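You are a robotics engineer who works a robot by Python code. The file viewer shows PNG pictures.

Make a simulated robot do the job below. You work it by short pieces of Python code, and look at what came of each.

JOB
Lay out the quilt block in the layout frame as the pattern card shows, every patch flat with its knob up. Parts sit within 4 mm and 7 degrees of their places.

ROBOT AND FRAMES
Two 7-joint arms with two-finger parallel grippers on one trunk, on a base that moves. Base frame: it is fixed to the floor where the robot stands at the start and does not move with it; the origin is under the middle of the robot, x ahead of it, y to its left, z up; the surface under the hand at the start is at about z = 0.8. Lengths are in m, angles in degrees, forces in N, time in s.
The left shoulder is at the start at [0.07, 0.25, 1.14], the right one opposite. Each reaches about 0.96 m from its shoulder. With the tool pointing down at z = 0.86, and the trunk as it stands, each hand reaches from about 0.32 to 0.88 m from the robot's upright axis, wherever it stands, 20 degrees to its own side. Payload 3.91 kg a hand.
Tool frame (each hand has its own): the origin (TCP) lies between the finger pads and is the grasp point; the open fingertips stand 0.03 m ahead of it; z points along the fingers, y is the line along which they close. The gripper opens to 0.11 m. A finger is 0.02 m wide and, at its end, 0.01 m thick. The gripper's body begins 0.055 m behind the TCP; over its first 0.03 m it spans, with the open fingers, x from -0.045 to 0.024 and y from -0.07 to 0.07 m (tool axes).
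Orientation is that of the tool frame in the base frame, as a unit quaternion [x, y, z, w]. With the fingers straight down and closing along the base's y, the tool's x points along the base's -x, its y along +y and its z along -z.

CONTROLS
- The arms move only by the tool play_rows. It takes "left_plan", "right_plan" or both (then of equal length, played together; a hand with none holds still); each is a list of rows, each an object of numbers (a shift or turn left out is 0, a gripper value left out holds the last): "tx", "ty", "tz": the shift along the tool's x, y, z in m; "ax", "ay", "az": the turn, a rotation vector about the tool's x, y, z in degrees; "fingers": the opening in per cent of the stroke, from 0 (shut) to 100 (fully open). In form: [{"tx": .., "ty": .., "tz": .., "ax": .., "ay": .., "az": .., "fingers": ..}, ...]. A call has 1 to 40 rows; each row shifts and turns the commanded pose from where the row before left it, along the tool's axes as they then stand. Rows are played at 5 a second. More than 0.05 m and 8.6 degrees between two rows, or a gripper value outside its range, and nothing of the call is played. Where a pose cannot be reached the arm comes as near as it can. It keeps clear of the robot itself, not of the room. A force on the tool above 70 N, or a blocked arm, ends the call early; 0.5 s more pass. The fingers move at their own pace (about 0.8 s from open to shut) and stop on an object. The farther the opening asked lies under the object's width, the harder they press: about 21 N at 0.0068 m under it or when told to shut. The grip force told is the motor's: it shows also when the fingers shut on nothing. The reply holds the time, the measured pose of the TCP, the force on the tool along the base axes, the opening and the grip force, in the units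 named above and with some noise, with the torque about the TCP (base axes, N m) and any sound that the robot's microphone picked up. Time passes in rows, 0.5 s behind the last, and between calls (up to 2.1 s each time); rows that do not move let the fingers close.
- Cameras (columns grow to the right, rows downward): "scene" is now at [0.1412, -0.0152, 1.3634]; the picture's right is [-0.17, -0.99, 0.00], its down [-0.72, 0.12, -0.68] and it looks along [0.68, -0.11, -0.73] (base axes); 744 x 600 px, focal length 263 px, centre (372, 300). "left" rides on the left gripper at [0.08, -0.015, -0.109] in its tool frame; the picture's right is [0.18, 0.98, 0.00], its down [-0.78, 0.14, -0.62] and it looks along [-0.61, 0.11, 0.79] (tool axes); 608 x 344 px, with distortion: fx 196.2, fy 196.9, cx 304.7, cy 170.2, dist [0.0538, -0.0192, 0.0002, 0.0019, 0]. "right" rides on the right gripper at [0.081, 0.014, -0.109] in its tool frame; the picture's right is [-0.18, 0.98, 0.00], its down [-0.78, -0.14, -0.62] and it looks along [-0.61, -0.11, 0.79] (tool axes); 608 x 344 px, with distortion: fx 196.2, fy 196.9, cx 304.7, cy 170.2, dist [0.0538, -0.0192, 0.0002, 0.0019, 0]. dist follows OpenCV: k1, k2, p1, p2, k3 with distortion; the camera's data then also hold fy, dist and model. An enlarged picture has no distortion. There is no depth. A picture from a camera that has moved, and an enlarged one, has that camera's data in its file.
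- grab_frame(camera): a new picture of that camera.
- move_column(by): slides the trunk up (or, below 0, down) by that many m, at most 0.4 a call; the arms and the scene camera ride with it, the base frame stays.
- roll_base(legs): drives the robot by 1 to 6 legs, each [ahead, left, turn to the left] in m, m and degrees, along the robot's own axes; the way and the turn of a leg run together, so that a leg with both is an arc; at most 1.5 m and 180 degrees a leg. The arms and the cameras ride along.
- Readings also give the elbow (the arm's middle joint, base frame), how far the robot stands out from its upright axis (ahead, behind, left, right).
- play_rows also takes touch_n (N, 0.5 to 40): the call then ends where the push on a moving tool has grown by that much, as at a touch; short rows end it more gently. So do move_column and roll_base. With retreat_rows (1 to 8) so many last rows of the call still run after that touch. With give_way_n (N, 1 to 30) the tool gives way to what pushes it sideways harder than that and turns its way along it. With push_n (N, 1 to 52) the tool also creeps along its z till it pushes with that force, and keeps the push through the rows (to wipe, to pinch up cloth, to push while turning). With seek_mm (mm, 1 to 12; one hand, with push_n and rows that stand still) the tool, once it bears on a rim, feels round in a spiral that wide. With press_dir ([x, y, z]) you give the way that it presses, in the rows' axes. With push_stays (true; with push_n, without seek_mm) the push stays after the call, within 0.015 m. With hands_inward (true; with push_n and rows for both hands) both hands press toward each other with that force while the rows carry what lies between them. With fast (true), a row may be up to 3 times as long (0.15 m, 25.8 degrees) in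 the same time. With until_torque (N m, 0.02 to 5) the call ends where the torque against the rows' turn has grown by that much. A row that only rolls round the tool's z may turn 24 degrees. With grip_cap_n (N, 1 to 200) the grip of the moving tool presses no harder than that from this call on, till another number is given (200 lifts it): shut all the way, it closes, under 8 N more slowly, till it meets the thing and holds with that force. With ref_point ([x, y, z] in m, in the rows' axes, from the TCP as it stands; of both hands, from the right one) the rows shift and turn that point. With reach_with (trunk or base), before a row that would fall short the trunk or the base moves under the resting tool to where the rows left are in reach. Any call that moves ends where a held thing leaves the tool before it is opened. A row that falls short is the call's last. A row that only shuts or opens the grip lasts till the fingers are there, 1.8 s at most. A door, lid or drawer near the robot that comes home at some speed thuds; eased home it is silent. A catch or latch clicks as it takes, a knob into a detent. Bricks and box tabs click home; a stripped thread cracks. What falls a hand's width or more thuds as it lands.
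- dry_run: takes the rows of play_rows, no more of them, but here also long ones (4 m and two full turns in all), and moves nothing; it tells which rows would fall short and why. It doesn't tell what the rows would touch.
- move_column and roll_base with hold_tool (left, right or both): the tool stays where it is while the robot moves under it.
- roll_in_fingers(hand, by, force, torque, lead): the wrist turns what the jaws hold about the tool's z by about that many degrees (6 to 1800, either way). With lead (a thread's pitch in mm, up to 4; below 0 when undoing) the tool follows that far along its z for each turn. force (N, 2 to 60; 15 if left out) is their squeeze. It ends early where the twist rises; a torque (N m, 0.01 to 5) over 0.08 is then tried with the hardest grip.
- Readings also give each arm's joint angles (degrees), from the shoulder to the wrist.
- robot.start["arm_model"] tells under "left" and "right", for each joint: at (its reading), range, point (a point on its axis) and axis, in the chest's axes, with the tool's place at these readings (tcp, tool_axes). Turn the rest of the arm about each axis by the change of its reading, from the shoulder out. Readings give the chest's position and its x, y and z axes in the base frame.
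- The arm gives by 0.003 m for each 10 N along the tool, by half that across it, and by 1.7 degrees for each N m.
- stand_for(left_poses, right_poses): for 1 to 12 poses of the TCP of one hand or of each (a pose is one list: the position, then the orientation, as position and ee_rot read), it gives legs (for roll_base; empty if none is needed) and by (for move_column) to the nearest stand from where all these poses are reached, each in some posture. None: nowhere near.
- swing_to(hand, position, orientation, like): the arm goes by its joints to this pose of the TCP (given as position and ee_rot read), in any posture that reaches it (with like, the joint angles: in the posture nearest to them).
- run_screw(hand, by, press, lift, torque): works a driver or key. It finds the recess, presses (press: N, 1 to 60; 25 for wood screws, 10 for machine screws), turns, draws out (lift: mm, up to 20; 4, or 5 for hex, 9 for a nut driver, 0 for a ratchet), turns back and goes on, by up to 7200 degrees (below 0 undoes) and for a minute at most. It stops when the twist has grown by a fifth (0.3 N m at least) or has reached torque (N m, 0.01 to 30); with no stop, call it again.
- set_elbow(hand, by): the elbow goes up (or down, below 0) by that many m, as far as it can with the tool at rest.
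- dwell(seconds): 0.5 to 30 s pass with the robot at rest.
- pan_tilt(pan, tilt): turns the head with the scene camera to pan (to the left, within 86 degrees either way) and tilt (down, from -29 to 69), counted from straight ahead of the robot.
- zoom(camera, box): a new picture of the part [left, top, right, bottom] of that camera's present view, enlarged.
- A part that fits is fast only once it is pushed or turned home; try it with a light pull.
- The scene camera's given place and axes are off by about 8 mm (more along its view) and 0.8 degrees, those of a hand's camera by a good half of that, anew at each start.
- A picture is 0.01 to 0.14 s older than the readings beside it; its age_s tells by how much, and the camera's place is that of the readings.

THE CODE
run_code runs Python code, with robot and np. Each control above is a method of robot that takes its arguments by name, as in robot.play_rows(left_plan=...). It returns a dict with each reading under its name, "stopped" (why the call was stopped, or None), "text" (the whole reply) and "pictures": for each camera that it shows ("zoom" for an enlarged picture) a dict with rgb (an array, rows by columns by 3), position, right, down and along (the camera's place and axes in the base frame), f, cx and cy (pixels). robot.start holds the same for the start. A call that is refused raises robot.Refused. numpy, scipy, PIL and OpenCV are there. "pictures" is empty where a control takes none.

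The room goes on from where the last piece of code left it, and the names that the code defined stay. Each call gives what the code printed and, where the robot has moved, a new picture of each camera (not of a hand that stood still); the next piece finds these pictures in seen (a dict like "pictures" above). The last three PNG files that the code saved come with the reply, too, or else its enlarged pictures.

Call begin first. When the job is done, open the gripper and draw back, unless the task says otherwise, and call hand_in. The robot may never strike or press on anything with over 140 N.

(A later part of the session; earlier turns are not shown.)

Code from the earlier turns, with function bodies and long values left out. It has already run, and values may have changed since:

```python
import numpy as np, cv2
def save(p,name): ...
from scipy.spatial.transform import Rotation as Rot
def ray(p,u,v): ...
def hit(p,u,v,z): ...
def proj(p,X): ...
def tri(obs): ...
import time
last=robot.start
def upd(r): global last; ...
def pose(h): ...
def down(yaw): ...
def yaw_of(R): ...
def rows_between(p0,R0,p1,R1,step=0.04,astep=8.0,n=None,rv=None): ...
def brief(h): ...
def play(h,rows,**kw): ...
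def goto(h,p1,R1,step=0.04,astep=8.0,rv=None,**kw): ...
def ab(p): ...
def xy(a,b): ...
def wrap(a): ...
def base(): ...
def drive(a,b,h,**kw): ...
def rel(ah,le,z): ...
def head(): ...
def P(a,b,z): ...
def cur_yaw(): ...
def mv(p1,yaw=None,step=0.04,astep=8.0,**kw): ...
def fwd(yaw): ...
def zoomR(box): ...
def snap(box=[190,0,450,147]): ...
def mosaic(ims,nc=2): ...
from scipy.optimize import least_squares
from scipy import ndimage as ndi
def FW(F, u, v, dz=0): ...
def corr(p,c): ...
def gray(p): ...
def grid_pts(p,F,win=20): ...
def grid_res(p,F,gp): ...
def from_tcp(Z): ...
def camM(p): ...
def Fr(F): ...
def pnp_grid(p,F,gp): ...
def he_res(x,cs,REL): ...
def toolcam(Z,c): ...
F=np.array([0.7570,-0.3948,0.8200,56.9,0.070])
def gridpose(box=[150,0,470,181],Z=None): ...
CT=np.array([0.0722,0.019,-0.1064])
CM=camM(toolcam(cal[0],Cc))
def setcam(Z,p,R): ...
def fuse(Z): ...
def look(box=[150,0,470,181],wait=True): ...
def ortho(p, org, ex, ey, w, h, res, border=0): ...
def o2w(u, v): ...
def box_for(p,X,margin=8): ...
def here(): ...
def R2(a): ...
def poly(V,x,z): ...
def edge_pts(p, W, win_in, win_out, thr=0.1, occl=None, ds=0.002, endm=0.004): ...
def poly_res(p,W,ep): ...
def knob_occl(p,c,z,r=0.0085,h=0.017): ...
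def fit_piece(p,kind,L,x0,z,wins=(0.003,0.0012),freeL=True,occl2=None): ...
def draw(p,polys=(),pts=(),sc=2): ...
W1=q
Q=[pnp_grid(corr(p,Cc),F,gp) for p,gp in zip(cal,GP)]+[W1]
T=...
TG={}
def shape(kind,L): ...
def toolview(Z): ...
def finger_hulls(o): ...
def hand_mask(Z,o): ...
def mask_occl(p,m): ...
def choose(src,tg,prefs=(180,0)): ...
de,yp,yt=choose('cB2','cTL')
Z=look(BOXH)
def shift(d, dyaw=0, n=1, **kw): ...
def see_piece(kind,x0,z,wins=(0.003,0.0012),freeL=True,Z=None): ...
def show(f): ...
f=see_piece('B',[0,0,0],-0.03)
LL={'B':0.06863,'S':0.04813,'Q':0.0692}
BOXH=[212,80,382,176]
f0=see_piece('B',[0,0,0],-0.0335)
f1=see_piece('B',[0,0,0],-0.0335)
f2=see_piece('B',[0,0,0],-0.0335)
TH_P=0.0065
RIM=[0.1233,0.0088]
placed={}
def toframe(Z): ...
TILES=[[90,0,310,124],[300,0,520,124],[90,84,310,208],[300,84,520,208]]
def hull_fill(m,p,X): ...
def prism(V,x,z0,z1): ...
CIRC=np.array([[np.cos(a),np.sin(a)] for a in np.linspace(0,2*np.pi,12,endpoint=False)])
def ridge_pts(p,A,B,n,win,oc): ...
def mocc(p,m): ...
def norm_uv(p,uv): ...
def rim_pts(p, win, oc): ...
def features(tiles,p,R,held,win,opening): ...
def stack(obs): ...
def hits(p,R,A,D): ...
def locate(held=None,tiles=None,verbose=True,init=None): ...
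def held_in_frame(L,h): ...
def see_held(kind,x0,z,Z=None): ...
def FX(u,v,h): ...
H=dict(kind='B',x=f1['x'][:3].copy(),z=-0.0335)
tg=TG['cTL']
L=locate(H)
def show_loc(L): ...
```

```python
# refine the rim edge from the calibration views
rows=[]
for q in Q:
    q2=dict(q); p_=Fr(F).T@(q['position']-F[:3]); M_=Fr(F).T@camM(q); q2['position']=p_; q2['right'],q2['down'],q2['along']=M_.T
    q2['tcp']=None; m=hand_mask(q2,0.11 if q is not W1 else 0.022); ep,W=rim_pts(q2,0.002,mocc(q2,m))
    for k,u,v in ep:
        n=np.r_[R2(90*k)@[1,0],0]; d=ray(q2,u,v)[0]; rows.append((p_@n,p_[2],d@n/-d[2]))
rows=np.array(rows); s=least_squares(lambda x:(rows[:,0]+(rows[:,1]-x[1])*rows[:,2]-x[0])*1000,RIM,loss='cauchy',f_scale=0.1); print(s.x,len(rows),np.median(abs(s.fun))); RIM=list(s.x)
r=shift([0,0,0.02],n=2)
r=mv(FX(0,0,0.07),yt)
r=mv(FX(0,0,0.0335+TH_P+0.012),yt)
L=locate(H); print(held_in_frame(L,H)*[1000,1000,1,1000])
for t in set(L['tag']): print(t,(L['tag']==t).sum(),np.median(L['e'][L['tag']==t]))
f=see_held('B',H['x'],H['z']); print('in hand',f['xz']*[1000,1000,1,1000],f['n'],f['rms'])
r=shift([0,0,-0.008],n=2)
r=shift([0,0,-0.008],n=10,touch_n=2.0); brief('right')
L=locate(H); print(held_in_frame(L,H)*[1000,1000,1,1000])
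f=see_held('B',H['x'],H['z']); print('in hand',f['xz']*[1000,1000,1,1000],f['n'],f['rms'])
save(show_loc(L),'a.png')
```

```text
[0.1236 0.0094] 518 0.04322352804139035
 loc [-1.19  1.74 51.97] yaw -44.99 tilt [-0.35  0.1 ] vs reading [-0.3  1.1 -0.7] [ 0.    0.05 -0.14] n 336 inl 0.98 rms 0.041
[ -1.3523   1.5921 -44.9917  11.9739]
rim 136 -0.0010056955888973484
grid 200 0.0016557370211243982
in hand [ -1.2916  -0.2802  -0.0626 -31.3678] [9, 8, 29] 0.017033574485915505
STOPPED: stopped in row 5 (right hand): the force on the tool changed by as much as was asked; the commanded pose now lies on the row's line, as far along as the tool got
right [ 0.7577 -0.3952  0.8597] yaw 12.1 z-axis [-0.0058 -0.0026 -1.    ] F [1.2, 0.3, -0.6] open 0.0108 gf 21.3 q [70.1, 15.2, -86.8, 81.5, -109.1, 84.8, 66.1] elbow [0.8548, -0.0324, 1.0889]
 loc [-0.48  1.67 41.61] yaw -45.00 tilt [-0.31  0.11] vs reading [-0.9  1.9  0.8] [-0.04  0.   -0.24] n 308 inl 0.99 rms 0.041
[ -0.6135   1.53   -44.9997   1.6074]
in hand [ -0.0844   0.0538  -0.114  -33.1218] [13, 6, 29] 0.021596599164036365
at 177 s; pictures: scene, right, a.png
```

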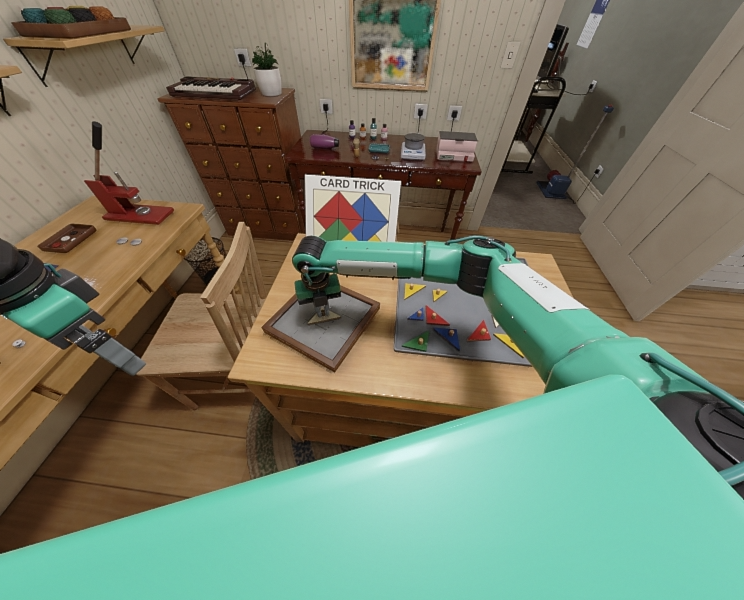

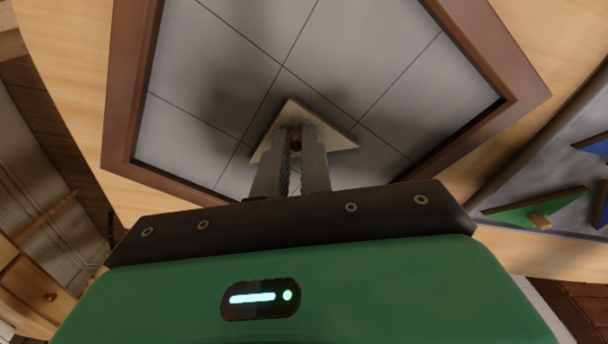

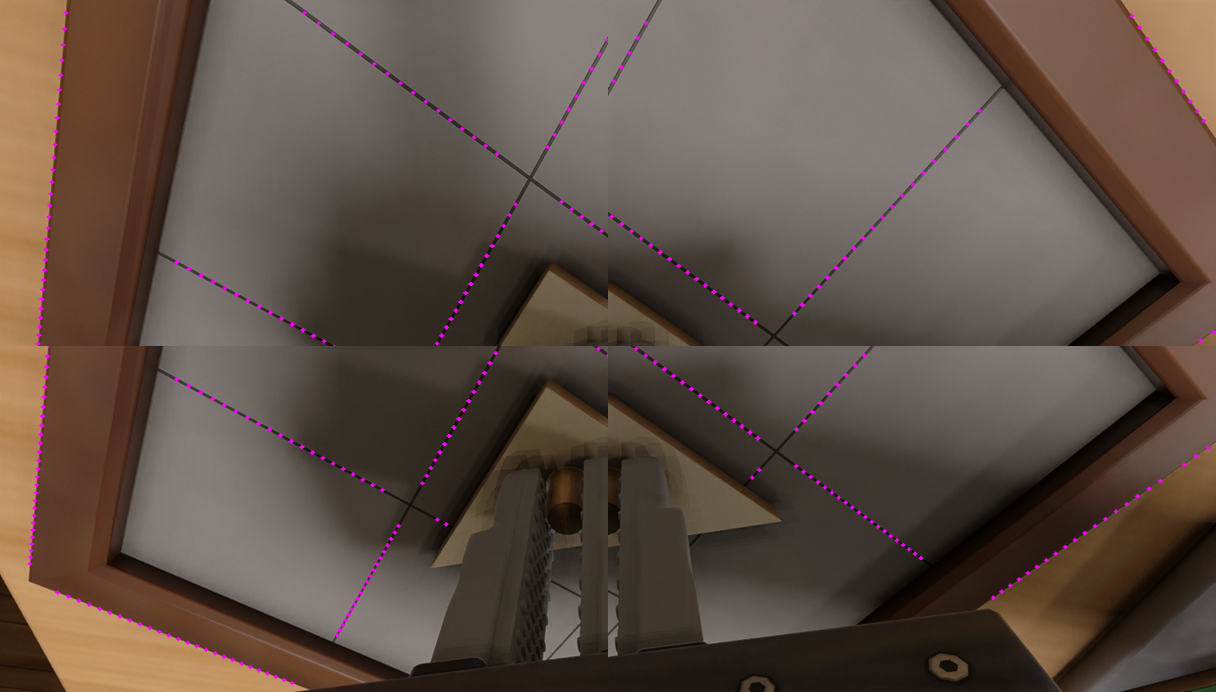

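```python
r=upd(robot.dwell(seconds=1.0)); print('force',last['right_force'])
r=shift([0,0,-0.0005]); r=upd(robot.dwell(seconds=1.0)); print('force',last['right_force'])
L=locate(H); hp=held_in_frame(L,H); print(hp*[1000,1000,1,1000])
r=play('right',[dict(fingers=17)]); brief('right')
r=shift([0,0,0.025],n=3)
vs=[]
for y in (yt,yt+90,yt+180):
    if y!=yt: r=mv(FX(hp[0],hp[1],0.07),y)
    Hp=dict(kind='B',x=np.array([0,0,yt-y]),z=-0.06); placed={'cTL':hp[:3]}
    L=locate(None); Z=look(BOXH,False); Z.update({k:v for k,v in setcam({},L['p'],L['R']).items()})
    m=hand_mask(Z,last['right_opening']); f=fit_piece(Z,'B',LL['B'],hp[:3],0.008,wins=(0.002,0.001),occl2=mocc(Z,m)); print(f['x']*[1000,1000,1,1000],f['n'],f['rms']); vs.append((Z,f))
placed={}
s=least_squares(lambda x:np.concatenate([poly_res(Z,poly(shape('B',x[3]),x,x[4]),f['ep']) for Z,f in vs]),np.r_[vs[0][1]['x'],0.008],loss='cauchy',f_scale=0.1,x_scale=[1e-3,1e-3,1,1e-3,1e-3]); print(s.x*[1000,1000,1,1000,1000],np.median(abs(s.fun)))
save(mosaic([draw(Z,[poly(shape('B',s.x[3]),s.x,s.x[4]),poly(shape('B',s.x[3]),s.x,0)],sc=2) for Z,f in vs[:2]],1),'a.png')
```

```text
force [1.2, -0.3, 0.0]
force [0.6, 0.3, 0.0]
 loc [-0.49  1.71 41.6 ] yaw -45.00 tilt [-0.32  0.11] vs reading [-0.9  1.9  0.8] [-0.04  0.01 -0.25] n 308 inl 0.99 rms 0.042
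[ -0.6318   1.5683 -45.0031   1.5961]
right [ 0.7558 -0.3948  0.8603] yaw 12.1 z-axis [-0.004  -0.0004 -1.    ] F [-0.5, 0.1, -1.4] open 0.0184 gf 0.0 q [70.1, 15.1, -86.8, 81.3, -109.1, 84.8, 66.0] elbow [0.8554, -0.0396, 1.0916]
 loc [-0.27  1.97 65.73] yaw -45.00 tilt [-0.24  0.09] vs reading [-1.1  1.2  0.2] [-0.05  0.08 -0.13] n 472 inl 0.91 rms 0.073
[ -0.6607   1.733  -45.053   68.7486] [19, 12, 28] 0.01914327767215011
 loc [-2.48  1.42 70.84] yaw 44.75 tilt [-0.05 -0.09] vs reading [-0.5 -0.2 -1.1] [-0.11 -0.03 -0.2 ] n 470 inl 0.85 rms 0.063
[ -0.8387   1.4385 -45.0314  68.614 ] [22, 20, 11] 0.02541714940428889
 loc [ 0.51  1.27 67.92] yaw 135.14 tilt [-0.07 -0.  ] vs reading [-0.8 -0.4  0.2] [ 0.05  0.   -0.27] n 483 inl 0.89 rms 0.080
[ -0.4554   1.2845 -44.9861  68.8295] [16, 43, 18] 0.03265394985545404
[ -0.5627   1.527  -45.0525  68.9825   7.4436] 0.02269186424254735
at 189 s; pictures: scene, right, a.png
```

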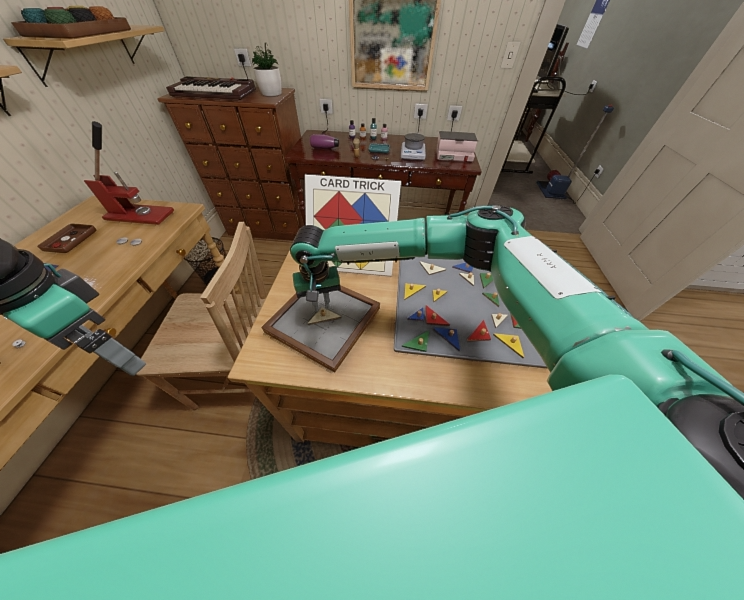

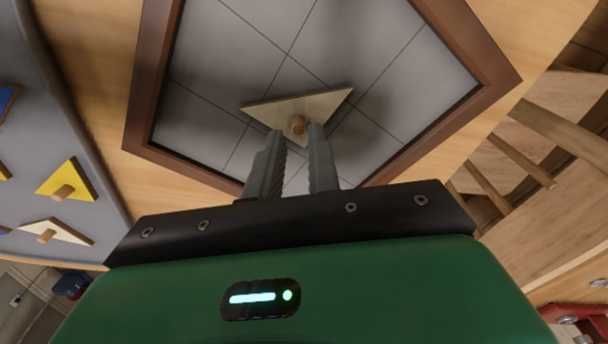

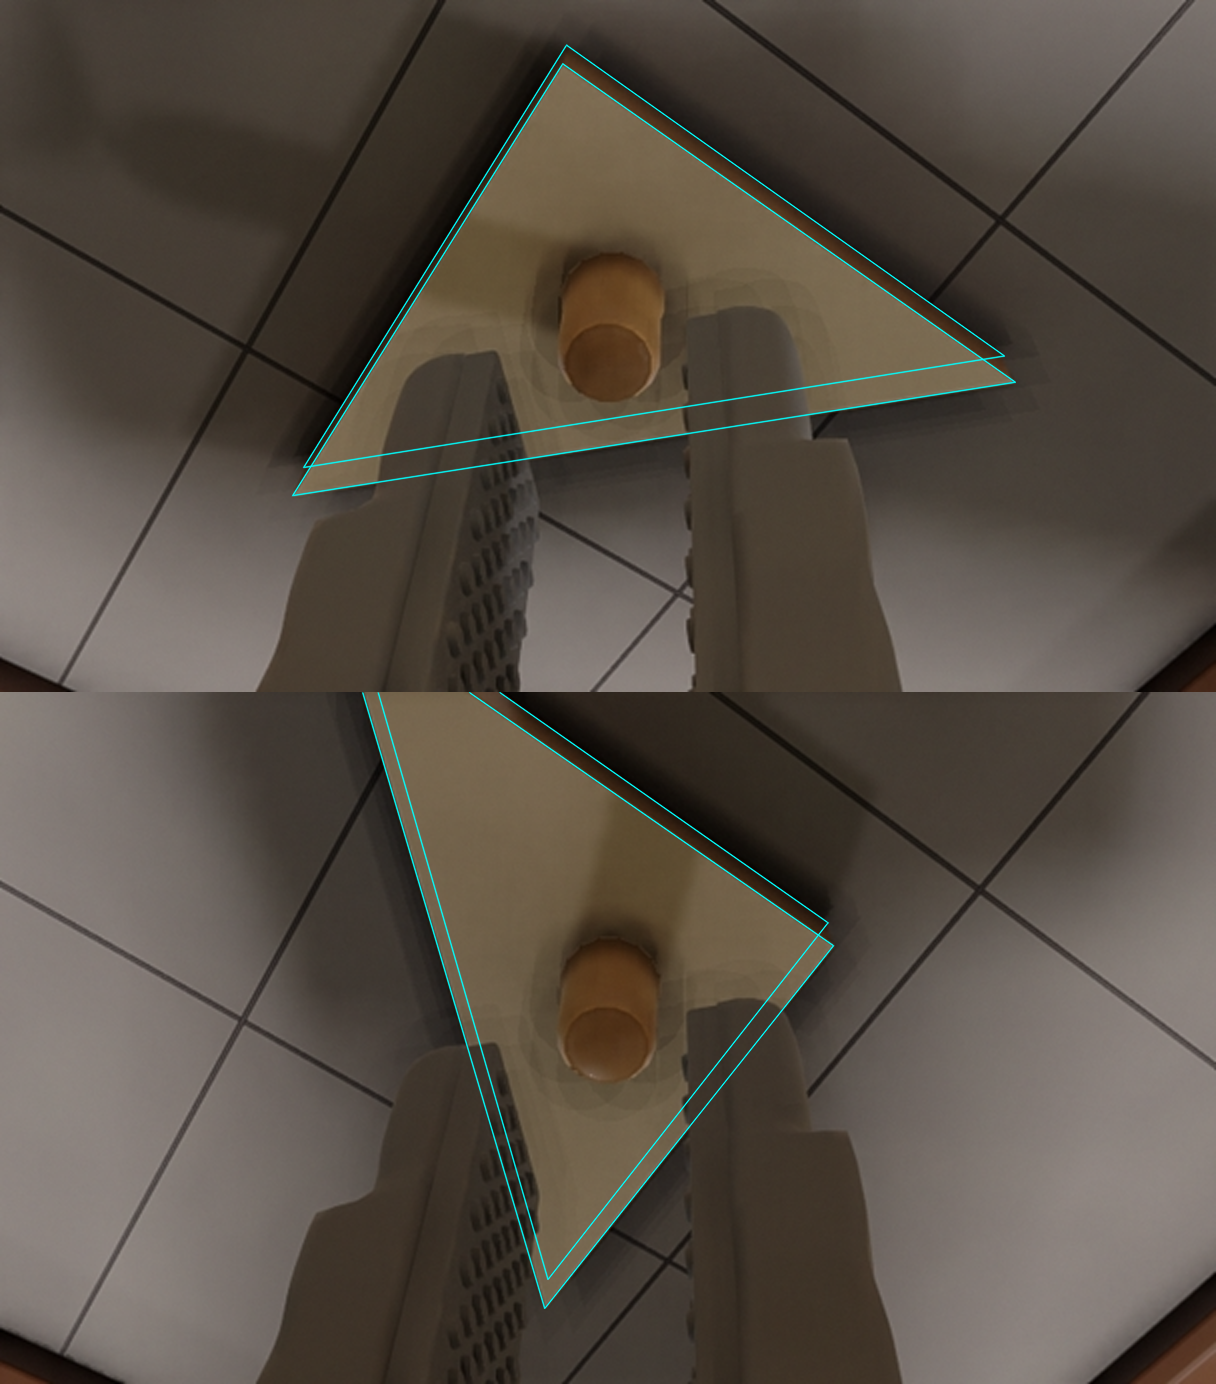

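```python
TH_P=0.0078; LL={'B':0.0687,'S':0.0482,'Q':0.0692}; GH=0.0335
F[:2]-=R2(F[3])@np.array([-0.0005,0.0009]); F[3]+=0.2
def fmt(x): return (np.array(x)*([1000,1000,1,1000][:len(x)])).round(2)
def pick_at(kind,x,z,de,yaw,opening=22):
    # x: knob x,y and direction in the base frame; z: height of the patch's top
    global H
    p,R=pose('right')
    far=np.linalg.norm(p[:2]-x[:2])>0.02
    if far:
        if p[2]<0.895: r=mv(np.r_[p[:2],0.91],step=0.025)
        r=mv(np.r_[x[:2],0.915],yaw); assert not r['stopped']
    r=play('right',[dict(fingers=opening)])
    r=mv(np.r_[x[:2],z+0.03+0.024],yaw,step=0.02); assert not r['stopped']
    Z=look([212,62,382,158]); Rv=Z['R']*down(0).inv(); X=Rv.inv().apply(np.r_[x[:2],z]-Z['p'])
    f=see_piece(kind,[X[0],X[1],x[2]-yaw_of(Z['R'])],X[2],wins=(0.005,0.002,0.001),Z=Z); f=see_held(kind,f['x'],X[2],Z=Z)
    print(' hover',fmt(f['x']),'->',fmt(f['xz']),'expected z %.1f'%(X[2]*1000),f['n'],'%.3f'%f['rms']); H=f
    assert min(sorted(f['n'])[-3:])>=3 and abs(f['xz'][3]-X[2])<0.0035 and f['rms']<0.1
    zz=(f['xz'][3]+X[2])/2
    r=shift([f['xz'][0],f['xz'][1],0],wrap(f['xz'][2]-de))
    r=shift([0,0,zz+GH],n=5,touch_n=4.0); assert not r['stopped']
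    f=see_held(kind,[0,0,de],-GH); print(' low',fmt(f['xz']),f['n'],'%.3f'%f['rms']); H=f
    if np.hypot(*f['xz'][:2])>0.0008 and np.hypot(*f['xz'][:2])<0.003: r=shift([f['xz'][0],f['xz'][1],0])
    r=play('right',[dict(fingers=0)])
    f=see_held(kind,[0,0,de],-GH); print(' gripped',fmt(f['xz']),f['n'],'%.3f'%f['rms'],'open',last['right_opening'])
    assert 0.009<last['right_opening']<0.0135
    H=dict(kind=kind,x=f['xz'][:3].copy(),z=f['xz'][3],f=f)
    r=shift([0,0,0.012],n=3); r=shift([0,0,0.05],n=2)
    f=see_held(kind,H['x'],H['z']); print(' lifted',fmt(f['xz']),f['n'],'%.3f'%f['rms'],'open',last['right_opening']); H['f2']=f
def aim(name):
    x=TG[name].copy(); x[:2]*=1.004; return x
def correct(L,tg,h,apply=True,**kw):
    # move the held patch to tg with its underside h over the floor
    hp=held_in_frame(L,H); dy=wrap(tg[2]-hp[2]); Rv=L['R']*down(0).inv()
    d=Rv.inv().apply([tg[0]-hp[0],tg[1]-hp[1],h-hp[3]]); err=np.r_[hp[:2]-tg[:2],-dy,hp[3]]
    print('  err',fmt(err))
    if apply: shift(d,dy,n=int(max(1,np.ceil(np.linalg.norm(d)/0.004))),**kw)
    return err
def carry(name,yaw):
    tg=aim(name); p,R=pose('right')
    if p[2]<0.9: mv(np.r_[p[:2],0.91])
    r=mv(FX(*tg[:2],0.095),yaw); assert not r['stopped']
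    r=mv(FX(*tg[:2],-H['z']+TH_P+0.027),yaw,step=0.015); assert not r['stopped']
    L=locate(H); correct(L,tg,0.013); return L
x=s.x; pick_at('B',np.r_[FX(x[0],x[1],0)[:2],x[2]+F[3]],0.82+TH_P,180,cur_yaw())
yt=TG['cTL'][2]+F[3]+180; print(yt,cur_yaw())
L=carry('cTL',yt)
for i in range(3):
    L=locate(H); e=correct(L,aim('cTL'),0.0115)
brief('right'); save(show_loc(L),'a.png'); save(mosaic([show(H['f']),show(H['f2'])],1),'b.png')
```

```text
hover [ -0.37  -0.56 179.85  68.91] -> [ -0.59  -0.5  179.85 -53.33] expected z -53.8 [15, 43, 18] 0.030
 low [ -0.27  -0.06 179.89 -34.67] [11, 43, 16] 0.036
 gripped [  0.01  -0.   180.39 -34.67] [14, 43, 11] 0.029 open 0.0106
 lifted [  0.77  -0.25 180.29 -35.74] [12, 30, 4] 0.018 open 0.0106
192.1 191.70629476099782
 loc [-83.23  84.5   70.32] yaw 135.18 tilt [0.16 0.06] vs reading [ 0.9 -0.9 -0.4] [ 0.08  0.02 -0.09] n 161 inl 1.00 rms 0.030
  err [ 1.69 -0.29  0.57 27.85]
 loc [-84.99  85.34  55.1 ] yaw 134.63 tilt [0.22 0.02] vs reading [ 1.2 -1.8 -0.1] [0.12 0.11 0.06] n 165 inl 1.00 rms 0.033
  err [-0.02  0.52  0.02 12.63]
 loc [-85.33  85.08  53.88] yaw 134.64 tilt [0.23 0.02] vs reading [ 1.1 -1.3  0.3] [0.05 0.07 0.06] n 163 inl 1.00 rms 0.034
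  err [-0.37  0.26  0.03 11.41]
 loc [-85.03  84.16  54.69] yaw 134.62 tilt [0.23 0.02] vs reading [ 1.5 -0.7  0.2] [0.01 0.07 0.07] n 166 inl 1.00 rms 0.033
  err [-0.06 -0.65  0.01 12.23]
right [ 0.6394 -0.4188  0.8736] yaw -168.4 z-axis [ 0.0036  0.0044 -1.    ] F [0.0, -0.7, 0.0] open 0.0106 gf 20.9 q [78.5, 3.6, -94.6, 49.8, -95.5, 78.5, -132.9] elbow [0.8495, -0.1187, 1.1405]
at 202 s; pictures: scene, right, a.png, b.png
```

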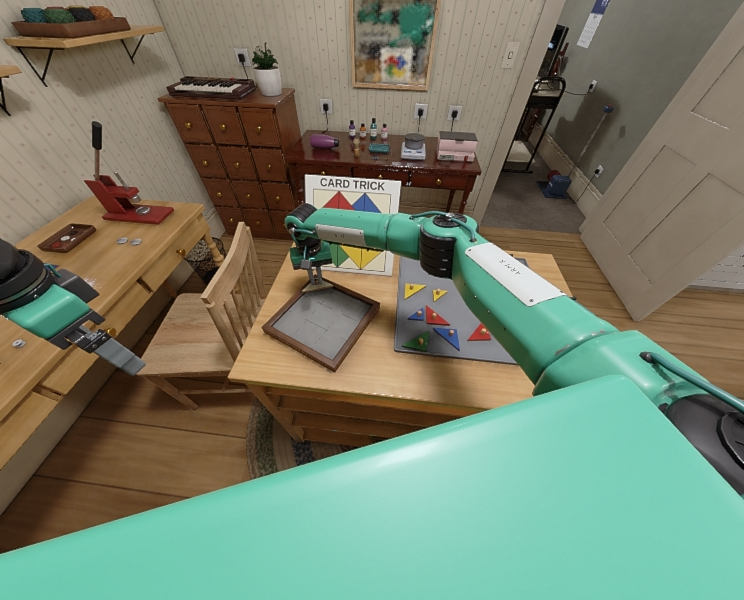

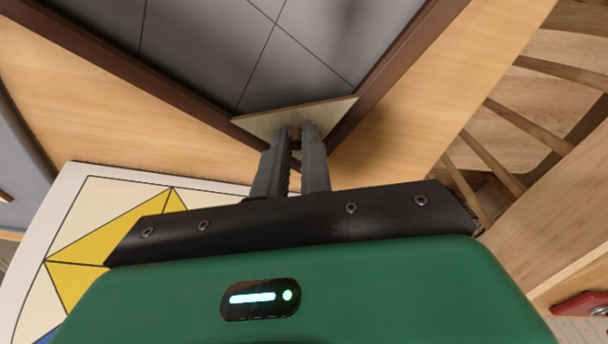

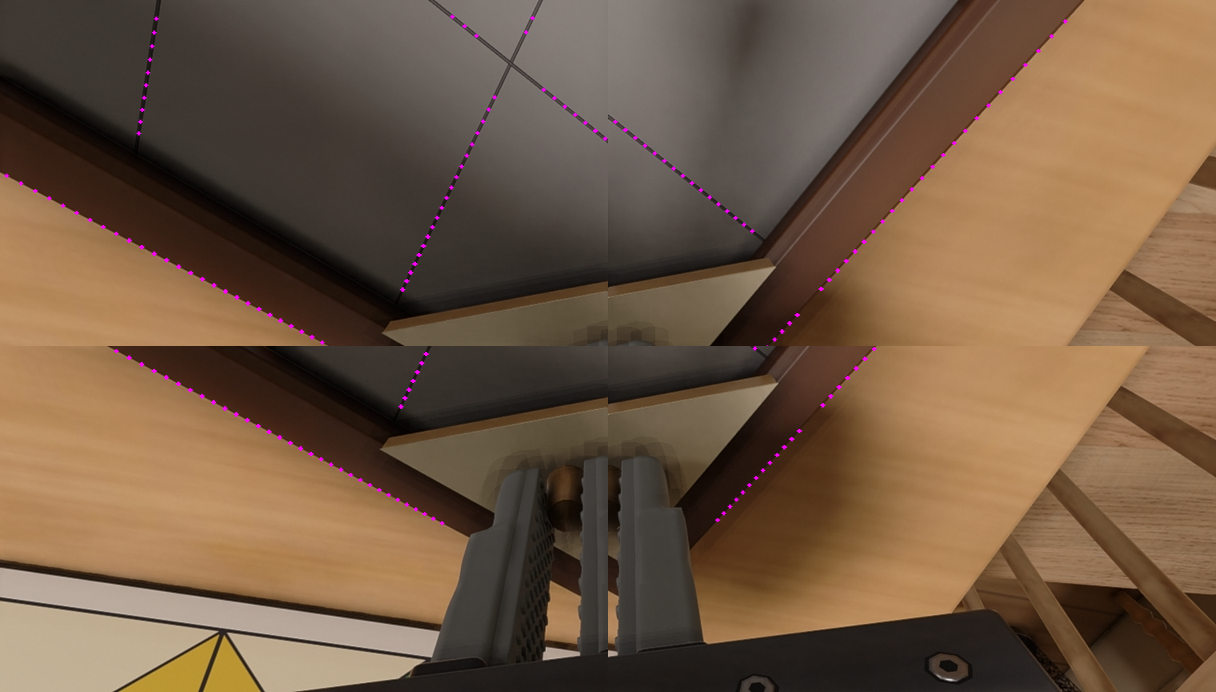

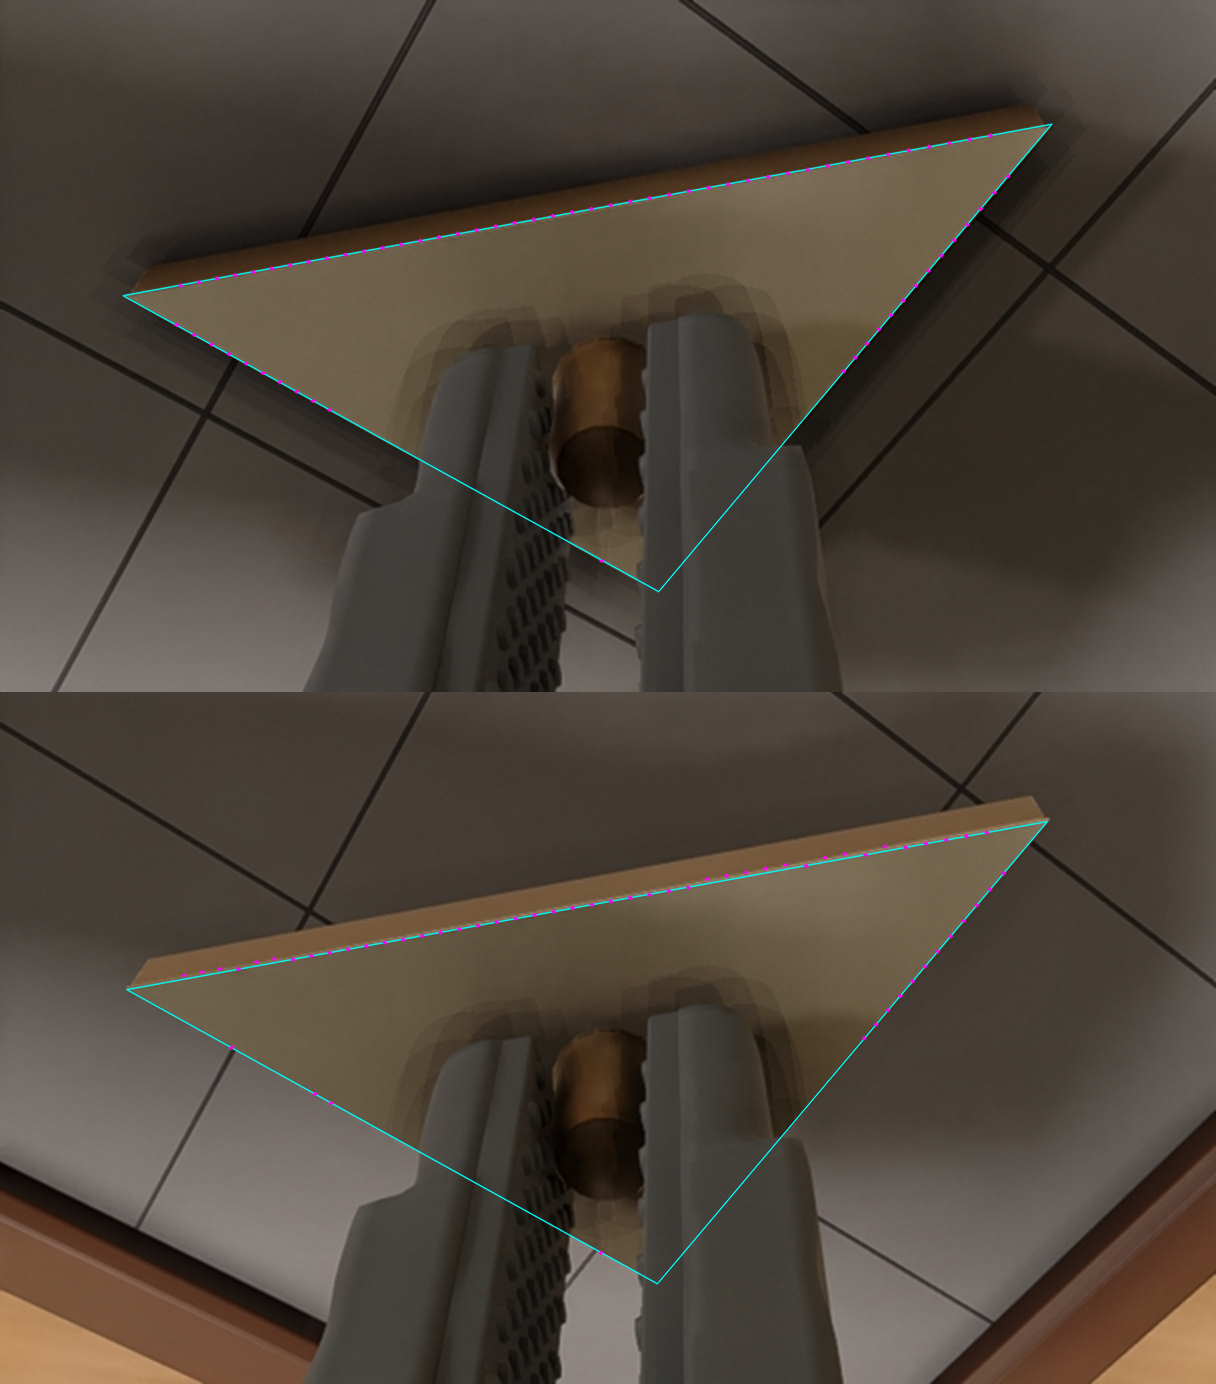

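```python
def e_now(tag):
    L=locate(H,verbose=False); hp=held_in_frame(L,H); print(tag,fmt(hp-np.r_[aim('cTL'),0]),last['chest position'],last['trunk travel left (down, up)'],last['right_joint angles']); return L
t0=time.time()
e_now('now'); upd(robot.dwell(seconds=2)); e_now('dwell')
for i in range(3): play('right',[dict(tx=0)]); e_now('zero row')
for i in range(2): play('right',[dict(tx=0)]*6); e_now('6 zero rows')
for d in (0.0003,0.0003,-0.0003,-0.0003): shift([d,0,0]); e_now(str(d))
for d in (0.0003,-0.0003): shift([d,0,0],touch_n=5); e_now('touch '+str(d))
print(time.time()-t0)
```

```text
now [ 0.63 -0.4   0.03 10.99] [1.3478, -0.2793, 1.2233] [-0.659, 0.281] [78.5, 3.6, -94.6, 49.8, -95.5, 78.5, -132.9]
dwell [ 0.61 -0.36  0.02 11.01] [1.3478, -0.2793, 1.2233] [-0.659, 0.281] [78.5, 3.6, -94.6, 49.8, -95.5, 78.5, -132.9]
zero row [ 0.61 -0.37  0.02 11.01] [1.3478, -0.2793, 1.2233] [-0.659, 0.281] [78.5, 3.6, -94.6, 49.8, -95.5, 78.5, -132.9]
zero row [ 0.61 -0.37  0.02 11.02] [1.3478, -0.2793, 1.2233] [-0.659, 0.281] [78.5, 3.6, -94.6, 49.8, -95.5, 78.5, -132.9]
zero row [ 0.62 -0.36  0.02 11.01] [1.3478, -0.2793, 1.2233] [-0.659, 0.281] [78.5, 3.6, -94.6, 49.8, -95.5, 78.5, -132.9]
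6 zero rows [ 0.62 -0.37  0.02 11.01] [1.3478, -0.2793, 1.2233] [-0.659, 0.281] [78.5, 3.6, -94.6, 49.8, -95.5, 78.5, -132.9]
6 zero rows [ 0.61 -0.36  0.02 11.01] [1.3478, -0.2793, 1.2233] [-0.659, 0.281] [78.5, 3.6, -94.6, 49.8, -95.5, 78.5, -132.9]
0.0003 [-0.08  0.28  0.02 10.78] [1.3478, -0.2793, 1.2233] [-0.659, 0.281] [78.4, 3.5, -94.6, 49.5, -95.5, 78.5, -133.1]
0.0003 [-0.06  0.38  0.02 10.8 ] [1.3478, -0.2793, 1.2233] [-0.659, 0.281] [78.4, 3.5, -94.6, 49.5, -95.5, 78.5, -133.1]
-0.0003 [-0.07  0.35  0.02 10.8 ] [1.3478, -0.2793, 1.2233] [-0.659, 0.281] [78.4, 3.5, -94.6, 49.5, -95.5, 78.5, -133.1]
-0.0003 [-0.08  0.34  0.02 10.79] [1.3478, -0.2793, 1.2233] [-0.659, 0.281] [78.4, 3.5, -94.6, 49.5, -95.5, 78.5, -133.1]
touch 0.0003 [-0.08  0.33  0.03 10.79] [1.3478, -0.2793, 1.2233] [-0.659, 0.281] [78.4, 3.5, -94.6, 49.5, -95.5, 78.5, -133.1]
touch -0.0003 [-0.07  0.35  0.02 10.79] [1.3478, -0.2793, 1.2233] [-0.659, 0.281] [78.4, 3.5, -94.6, 49.5, -95.5, 78.5, -133.1]
69.49732851982117
at 217 s; pictures: scene, 399_zoom.png, 400_zoom.png, 401_zoom.png
```

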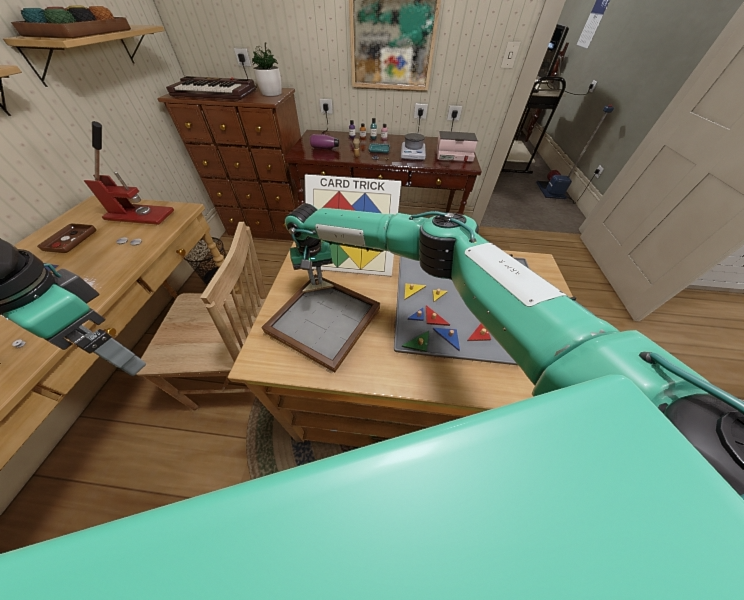

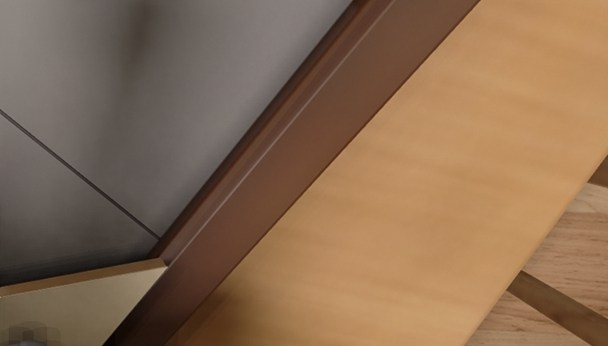

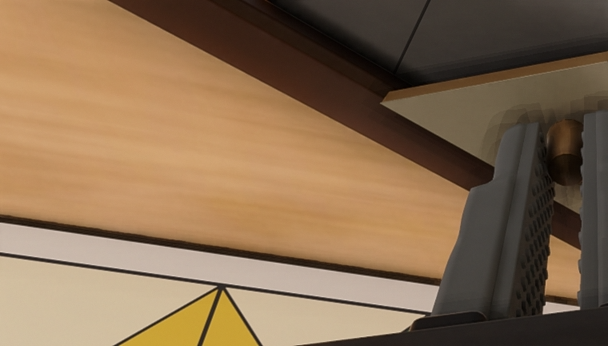

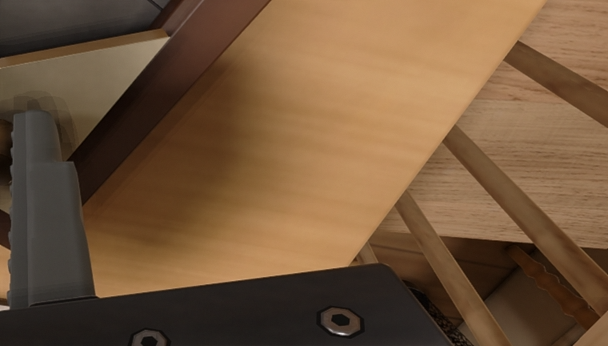

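```python
def trow(d,dyaw=0): return dict(tx=float(-d[0]),ty=float(d[1]),tz=float(-d[2]),az=float(-dyaw))
def bob(d,dyaw=0,up=0.004,**kw):
    return play('right',[trow([d[0],d[1],d[2]+up],dyaw),trow([0,0,-up])],**kw)
prev=None
def e_now(tag):
    global prev
    L=locate(H,verbose=False); hp=held_in_frame(L,H); 
    d=None if prev is None else ((L['R']*down(0).inv()).inv().apply(L['p']-prev)*1000).round(2); prev=L['p']
    print(tag,'moved',d,fmt(hp-np.r_[aim('cTL'),0]),last['trunk travel left (down, up)']); return L
e_now('now')
for d in [(0,0),(0,0),(0.3,0),(0,0.3),(-0.3,-0.3)]: bob([d[0]/1000,d[1]/1000,0]); e_now(str(d))
for d in [(0,0),(0.3,0),(-0.3,0)]: bob([d[0]/1000,d[1]/1000,0],touch_n=4); e_now('touch'+str(d))
```

```text
now moved None [-0.08  0.35  0.02 10.8 ] [-0.659, 0.281]
(0, 0) moved [-1.07 -0.2   0.37] [ 0.81 -0.27  0.01 11.17] [-0.659, 0.281]
(0, 0) moved [0.17 0.55 0.19] [ 0.3  -0.54  0.02 11.37] [-0.659, 0.281]
(0.3, 0) moved [ 0.58 -0.49 -0.33] [ 0.24  0.22  0.02 11.03] [-0.659, 0.281]
(0, 0.3) moved [0.02 0.7  0.19] [-0.27 -0.26  0.03 11.22] [-0.659, 0.281]
(-0.3, -0.3) moved [-0.09 -0.66  0.45] [ 0.26  0.14  0.02 11.67] [-0.659, 0.281]
touch(0, 0) moved [-0.06 -0.09 -0.52] [ 0.37  0.16  0.02 11.15] [-0.659, 0.281]
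touch(0.3, 0) moved [-0.27 -0.59  0.17] [ 0.96  0.4   0.02 11.32] [-0.659, 0.281]
touch(-0.3, 0) moved [-0.25 -0.29  0.25] [ 1.36  0.43  0.03 11.57] [-0.659, 0.281]
at 228 s; pictures: scene, 453_zoom.png, 454_zoom.png, 455_zoom.png
```

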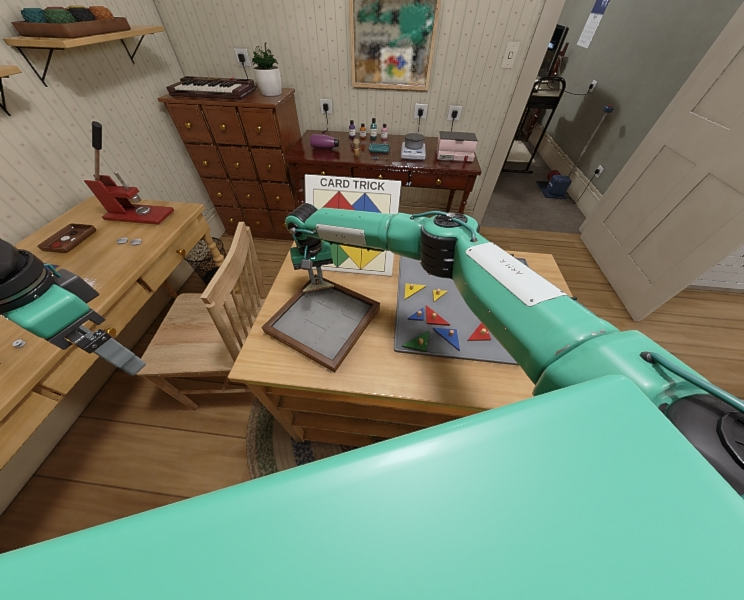

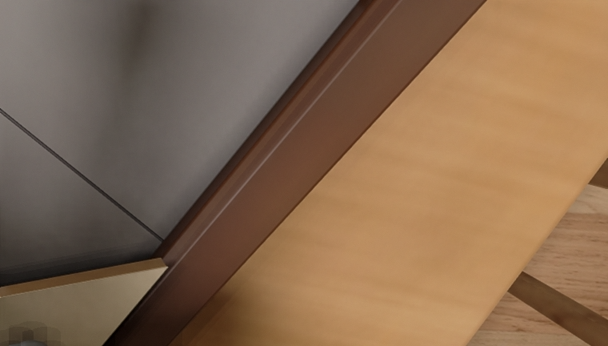

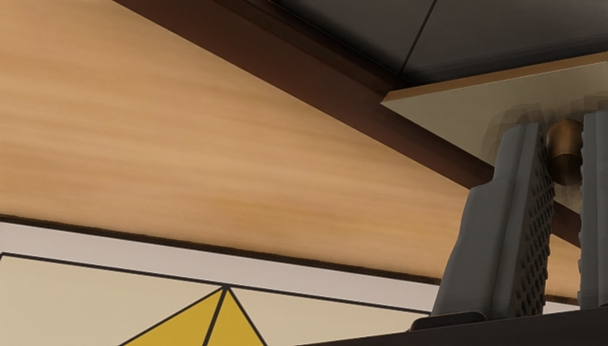

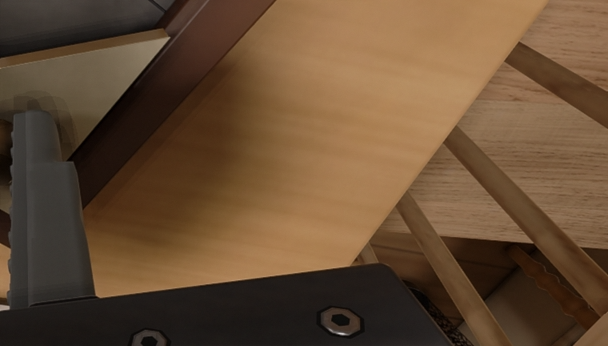

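```python
FULL={'B':0.07,'S':0.07/np.sqrt(2),'Q':0.07}
CON=[]
names=list(TG)
NP={k:poly(shape(T[k][1],FULL[T[k][1]]),TG[k],0)[:,:2] for k in names}
for i,k in enumerate(names):
    W=NP[k]
    for e in range(len(W)):
        a,b=W[e],W[(e+1)%len(W)]; Ln=np.linalg.norm(b-a); d=(b-a)/Ln; n=np.array([d[1],-d[0]])
        if abs(a@n-0.105)<1e-4 and max(abs(n))>0.99: CON+=[(k,None,a,n),(k,None,b,n)]; continue
        for j in names[i+1:]:
            on=[(v-a)@d for v in NP[j] if abs((v-a)@n)<1e-4]
            if len(on)==2:
                lo,hi=max(0,min(on)),min(Ln,max(on))
                if hi-lo>0.01: CON+=[(k,j,a+lo*d,n),(k,j,a+hi*d,n)]
print(len(CON))
def disp(k,x,Pt): r=Pt-TG[k][:2]; return x[:2]-TG[k][:2]+np.radians(wrap(x[2]-TG[k][2]))*np.array([-r[1],r[0]])
def gap(c,X):
    i,j,Pt,n=c
    return (0.00088-disp(i,X[i],Pt)@n if j is None else 0.00076+(disp(j,X[j],Pt)-disp(i,X[i],Pt))@n)*1000
def aim(name):
    free=[k for k in names if k not in placed or k==name]
    def unpack(v): X=dict(placed); X.update({k:TG[k]+v[3*i:3*i+3]*[1e-3,1e-3,1] for i,k in enumerate(free)}); return X
    cs=[c for c in CON if c[0] in free or c[1] in free]
    def f(v): X=unpack(v); return np.r_[[gap(c,X)+(0.45 if c[1] is None else 0) for c in cs],0.05*v]
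    v0=np.zeros(3*len(free)); f0=f(v0); J=np.stack([f(e)-f0 for e in np.eye(len(v0))],1)
    # spread the slack evenly
    v=np.linalg.lstsq(J,-(f0-np.r_[np.ones(len(cs)),0*v0]),rcond=None)[0]
    return unpack(v)[name]
def gaps_of(name,x):
    X=dict(TG); X.update(placed); X[name]=x
    return [(('wall' if c[1] is None else (c[1] if c[0]==name else c[0])),gap(c,X)) for c in CON if name in c[:2]]
def mingap(name,x): 
    g=[v for k,v in gaps_of(name,x) if k=='wall' or k in placed]; return min(g) if g else 9
def state(name,tg,verbose=False):
    L=locate(H,verbose=verbose); hp=held_in_frame(L,H); err=np.r_[hp[:2]-tg[:2],wrap(hp[2]-tg[2]),hp[3]]
    print('  err',fmt(err),'mingap %.2f'%mingap(name,hp[:3]),'n',len(L['e']),'inl %.2f'%L['inl'],'F',last['right_force']); return L,hp,err
def toolvec(L,d): return (L['R']*down(0).inv()).inv().apply(d)
def seat(name):
    tg=aim(name); print(' aim',fmt(tg-TG[name]),'gap there %.2f'%mingap(name,tg))
    for attempt in range(4):
        for i in range(6):
            L,hp,err=state(name,tg,verbose=(i==0 and attempt==0))
            assert L['inl']>0.6
            if np.hypot(*err[:2])<0.00045 and abs(err[2])<0.25 and err[3]<0.0125 and i>0: break
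            if i==5: break
            g=1.0 if np.hypot(*err[:2])>0.001 else 0.7
            d=toolvec(L,[-g*err[0],-g*err[1],0.0105-err[3]])
            r=bob(d,-err[2],up=0.002); assert not r['stopped']
        d=toolvec(L,[-0.5*err[0],-0.5*err[1],-err[3]-0.0012])
        n=int(np.ceil(-d[2]/0.0015)); r=play('right',[trow([d[0],d[1],d[2]/n])]+[trow([0,0,d[2]/n])]*(n-1),touch_n=2.5)
        L,hp,err=state(name,tg)
        if err[3]<0.0015: return L,hp,err,tg
        print('  not down yet')
        if err[3]<0.005:
            r=shift([0,0,-err[3]-0.001],n=4,touch_n=3.0); L,hp,err=state(name,tg)
            if err[3]<0.0015: return L,hp,err,tg
        shift([0,0,0.012-err[3]],n=2)
        f=see_held(H['kind'],H['x'],H['z']); print('  in hand',fmt(f['xz']),f['n'],'%.3f'%f['rms'])
    raise RuntimeError('not seated')
def trim(name,L,hp,err,tg,tol=0.0005):
    for i in range(4):
        if np.hypot(*err[:2])<tol: break
        d=toolvec(L,[-0.7*err[0],-0.7*err[1],0.0004-err[3]]); bob(d,0,up=0.0015,touch_n=4.0); L,hp,err=state(name,tg)
    return L,hp,err,tg
def release(name,hp):
    global H
    r=play('right',[dict(fingers=16.5)]); r=shift([0,0,0.024],n=4); assert not r['stopped']
    placed[name]=hp[:3].copy(); H=None; return resurvey([name])
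def resurvey(show_=(),L=None):
    if L is None: L=locate(None,verbose=False)
    X=hits(L['p'],L['R'],L['A'],L['D'])[:,:2]
    for k in list(placed):
        m=L['tag']==k; kk=L['K'][m]
        if m.sum()<15 or sum((kk==e).sum()>=5 for e in set(kk))<2: continue
        V=shape(T[k][1],LL[T[k][1]]); x0=placed[k]
        def f(x):
            W=poly(V,x,0)[:,:2]; E=np.roll(W,-1,0)-W; N=np.c_[E[:,1],-E[:,0]]; N/=np.linalg.norm(N,axis=1)[:,None]
            return np.r_[((X[m]-W[kk])*N[kk]).sum(1)*1000,(x-x0)*[300,300,0.2]]
        x=x0
        for fs in (0.4,0.1): x=least_squares(f,x,loss='cauchy',f_scale=fs,x_scale=[1e-3,1e-3,1]).x
        if k in show_ or np.hypot(*(x-x0)[:2])>0.0003: print('  ',k,'seen at',fmt(x-TG[k]),'change',fmt(x-x0),'n',m.sum(),'med %.3f'%np.median(abs(f(x))))
        placed[k]=x
    return L
out=seat('cTL'); out=trim('cTL',*out); L=release('cTL',out[1]); save(show_loc(L),'a.png')
```

```text
80
 aim [-0.39  0.39 -0.  ] gap there 0.49
 loc [-83.63  85.38  54.06] yaw 134.63 tilt [0.22 0.02] vs reading [ 0.7 -1.1 -0.4] [0.08 0.05 0.06] n 167 inl 1.00 rms 0.032
  err [ 1.39  0.51  0.03 11.6 ] mingap -0.05 n 167 inl 1.00 F [0.7, -0.4, -0.8]
  err [-0.55  0.1   0.02 11.11] mingap -0.06 n 163 inl 1.00 F [1.0, -0.5, 0.1]
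  err [-0.41  0.01  0.02 10.09] mingap 0.07 n 162 inl 1.00 F [0.1, 0.0, -0.2]
STOPPED: stopped in row 5 (right hand): the force on the tool changed by as much as was asked; the commanded pose now lies on the row's line, as far along as the tool got
  err [-0.18 -0.05  0.04  6.4 ] mingap 0.29 n 158 inl 1.00 F [0.2, 0.1, 0.5]
  not down yet
  in hand [ -0.05   0.   180.33 -34.56] [14, 35, 10] 0.026
  err [ 0.12 -0.12  0.02 11.91] mingap 0.59 n 165 inl 1.00 F [-0.3, -0.1, 0.2]
  err [-0.44 -0.66  0.04 10.51] mingap 0.04 n 163 inl 1.00 F [-0.6, 0.2, -0.6]
  err [ 0.26 -0.17  0.02 10.97] mingap 0.64 n 162 inl 1.00 F [0.1, -0.5, -0.3]
STOPPED: stopped in row 5 (right hand): the force on the tool changed by as much as was asked; the commanded pose now lies on the row's line, as far along as the tool got
  err [ 0.28 -0.09  0.02  6.38] mingap 0.56 n 161 inl 1.00 F [0.0, -0.3, 0.1]
  not down yet
  in hand [ -0.03  -0.01 180.33 -34.59] [14, 35, 10] 0.029
  err [ 0.66  0.55  0.03 11.78] mingap -0.09 n 166 inl 1.00 F [-0.3, 1.1, -0.9]
  err [-0.33  0.03  0.02 11.08] mingap 0.16 n 163 inl 1.00 F [0.2, 0.3, -0.1]
STOPPED: stopped in row 5 (right hand): the force on the tool changed by as much as was asked; the commanded pose now lies on the row's line, as far along as the tool got
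  err [-0.18 -0.14  0.03  6.31] mingap 0.30 n 158 inl 1.00 F [0.9, 0.8, -0.7]
  not down yet
  in hand [ -0.04   0.01 180.33 -34.57] [14, 35, 10] 0.031
  err [ 0.1  -0.32  0.02 11.86] mingap 0.58 n 164 inl 1.00 F [-0.3, 0.0, 0.5]
  err [-0.34 -0.69  0.03 11.37] mingap 0.14 n 163 inl 1.00 F [0.4, -0.2, -0.3]
  err [-0.33  0.5   0.02  9.94] mingap -0.03 n 159 inl 1.00 F [-0.4, 0.7, -0.2]
  err [ 0.08  0.66  0.02 10.02] mingap -0.19 n 160 inl 1.00 F [-0.8, -0.4, -0.5]
  err [-0.46  0.23  0.03 10.72] mingap 0.02 n 162 inl 1.00 F [-0.8, -0.1, 0.1]
  err [ 0.43 -0.54 -0.47 11.19] mingap 0.52 n 167 inl 1.00 F [0.6, -0.7, -0.5]
STOPPED: stopped in row 6 (right hand): the force on the tool changed by as much as was asked; the commanded pose now lies on the row's line, as far along as the tool got
  err [-0.25 -0.01 -0.39  6.69] mingap -0.10 n 158 inl 1.00 F [0.0, 1.2, 0.0]
  not down yet
  in hand [ -0.05   0.07 180.51 -34.59] [14, 37, 11] 0.029
Traceback (most recent call last):
  File "code39", line 85, in <module>
    out=seat('cTL'); out=trim('cTL',*out); L=release('cTL',out[1]); save(show_loc(L),'a.png')
  File "code39", line 60, in seat
    raise RuntimeError('not seated')
RuntimeError: not seated
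at 256 s; pictures: scene, 568_zoom.png, 569_zoom.png, 572_zoom.png
```

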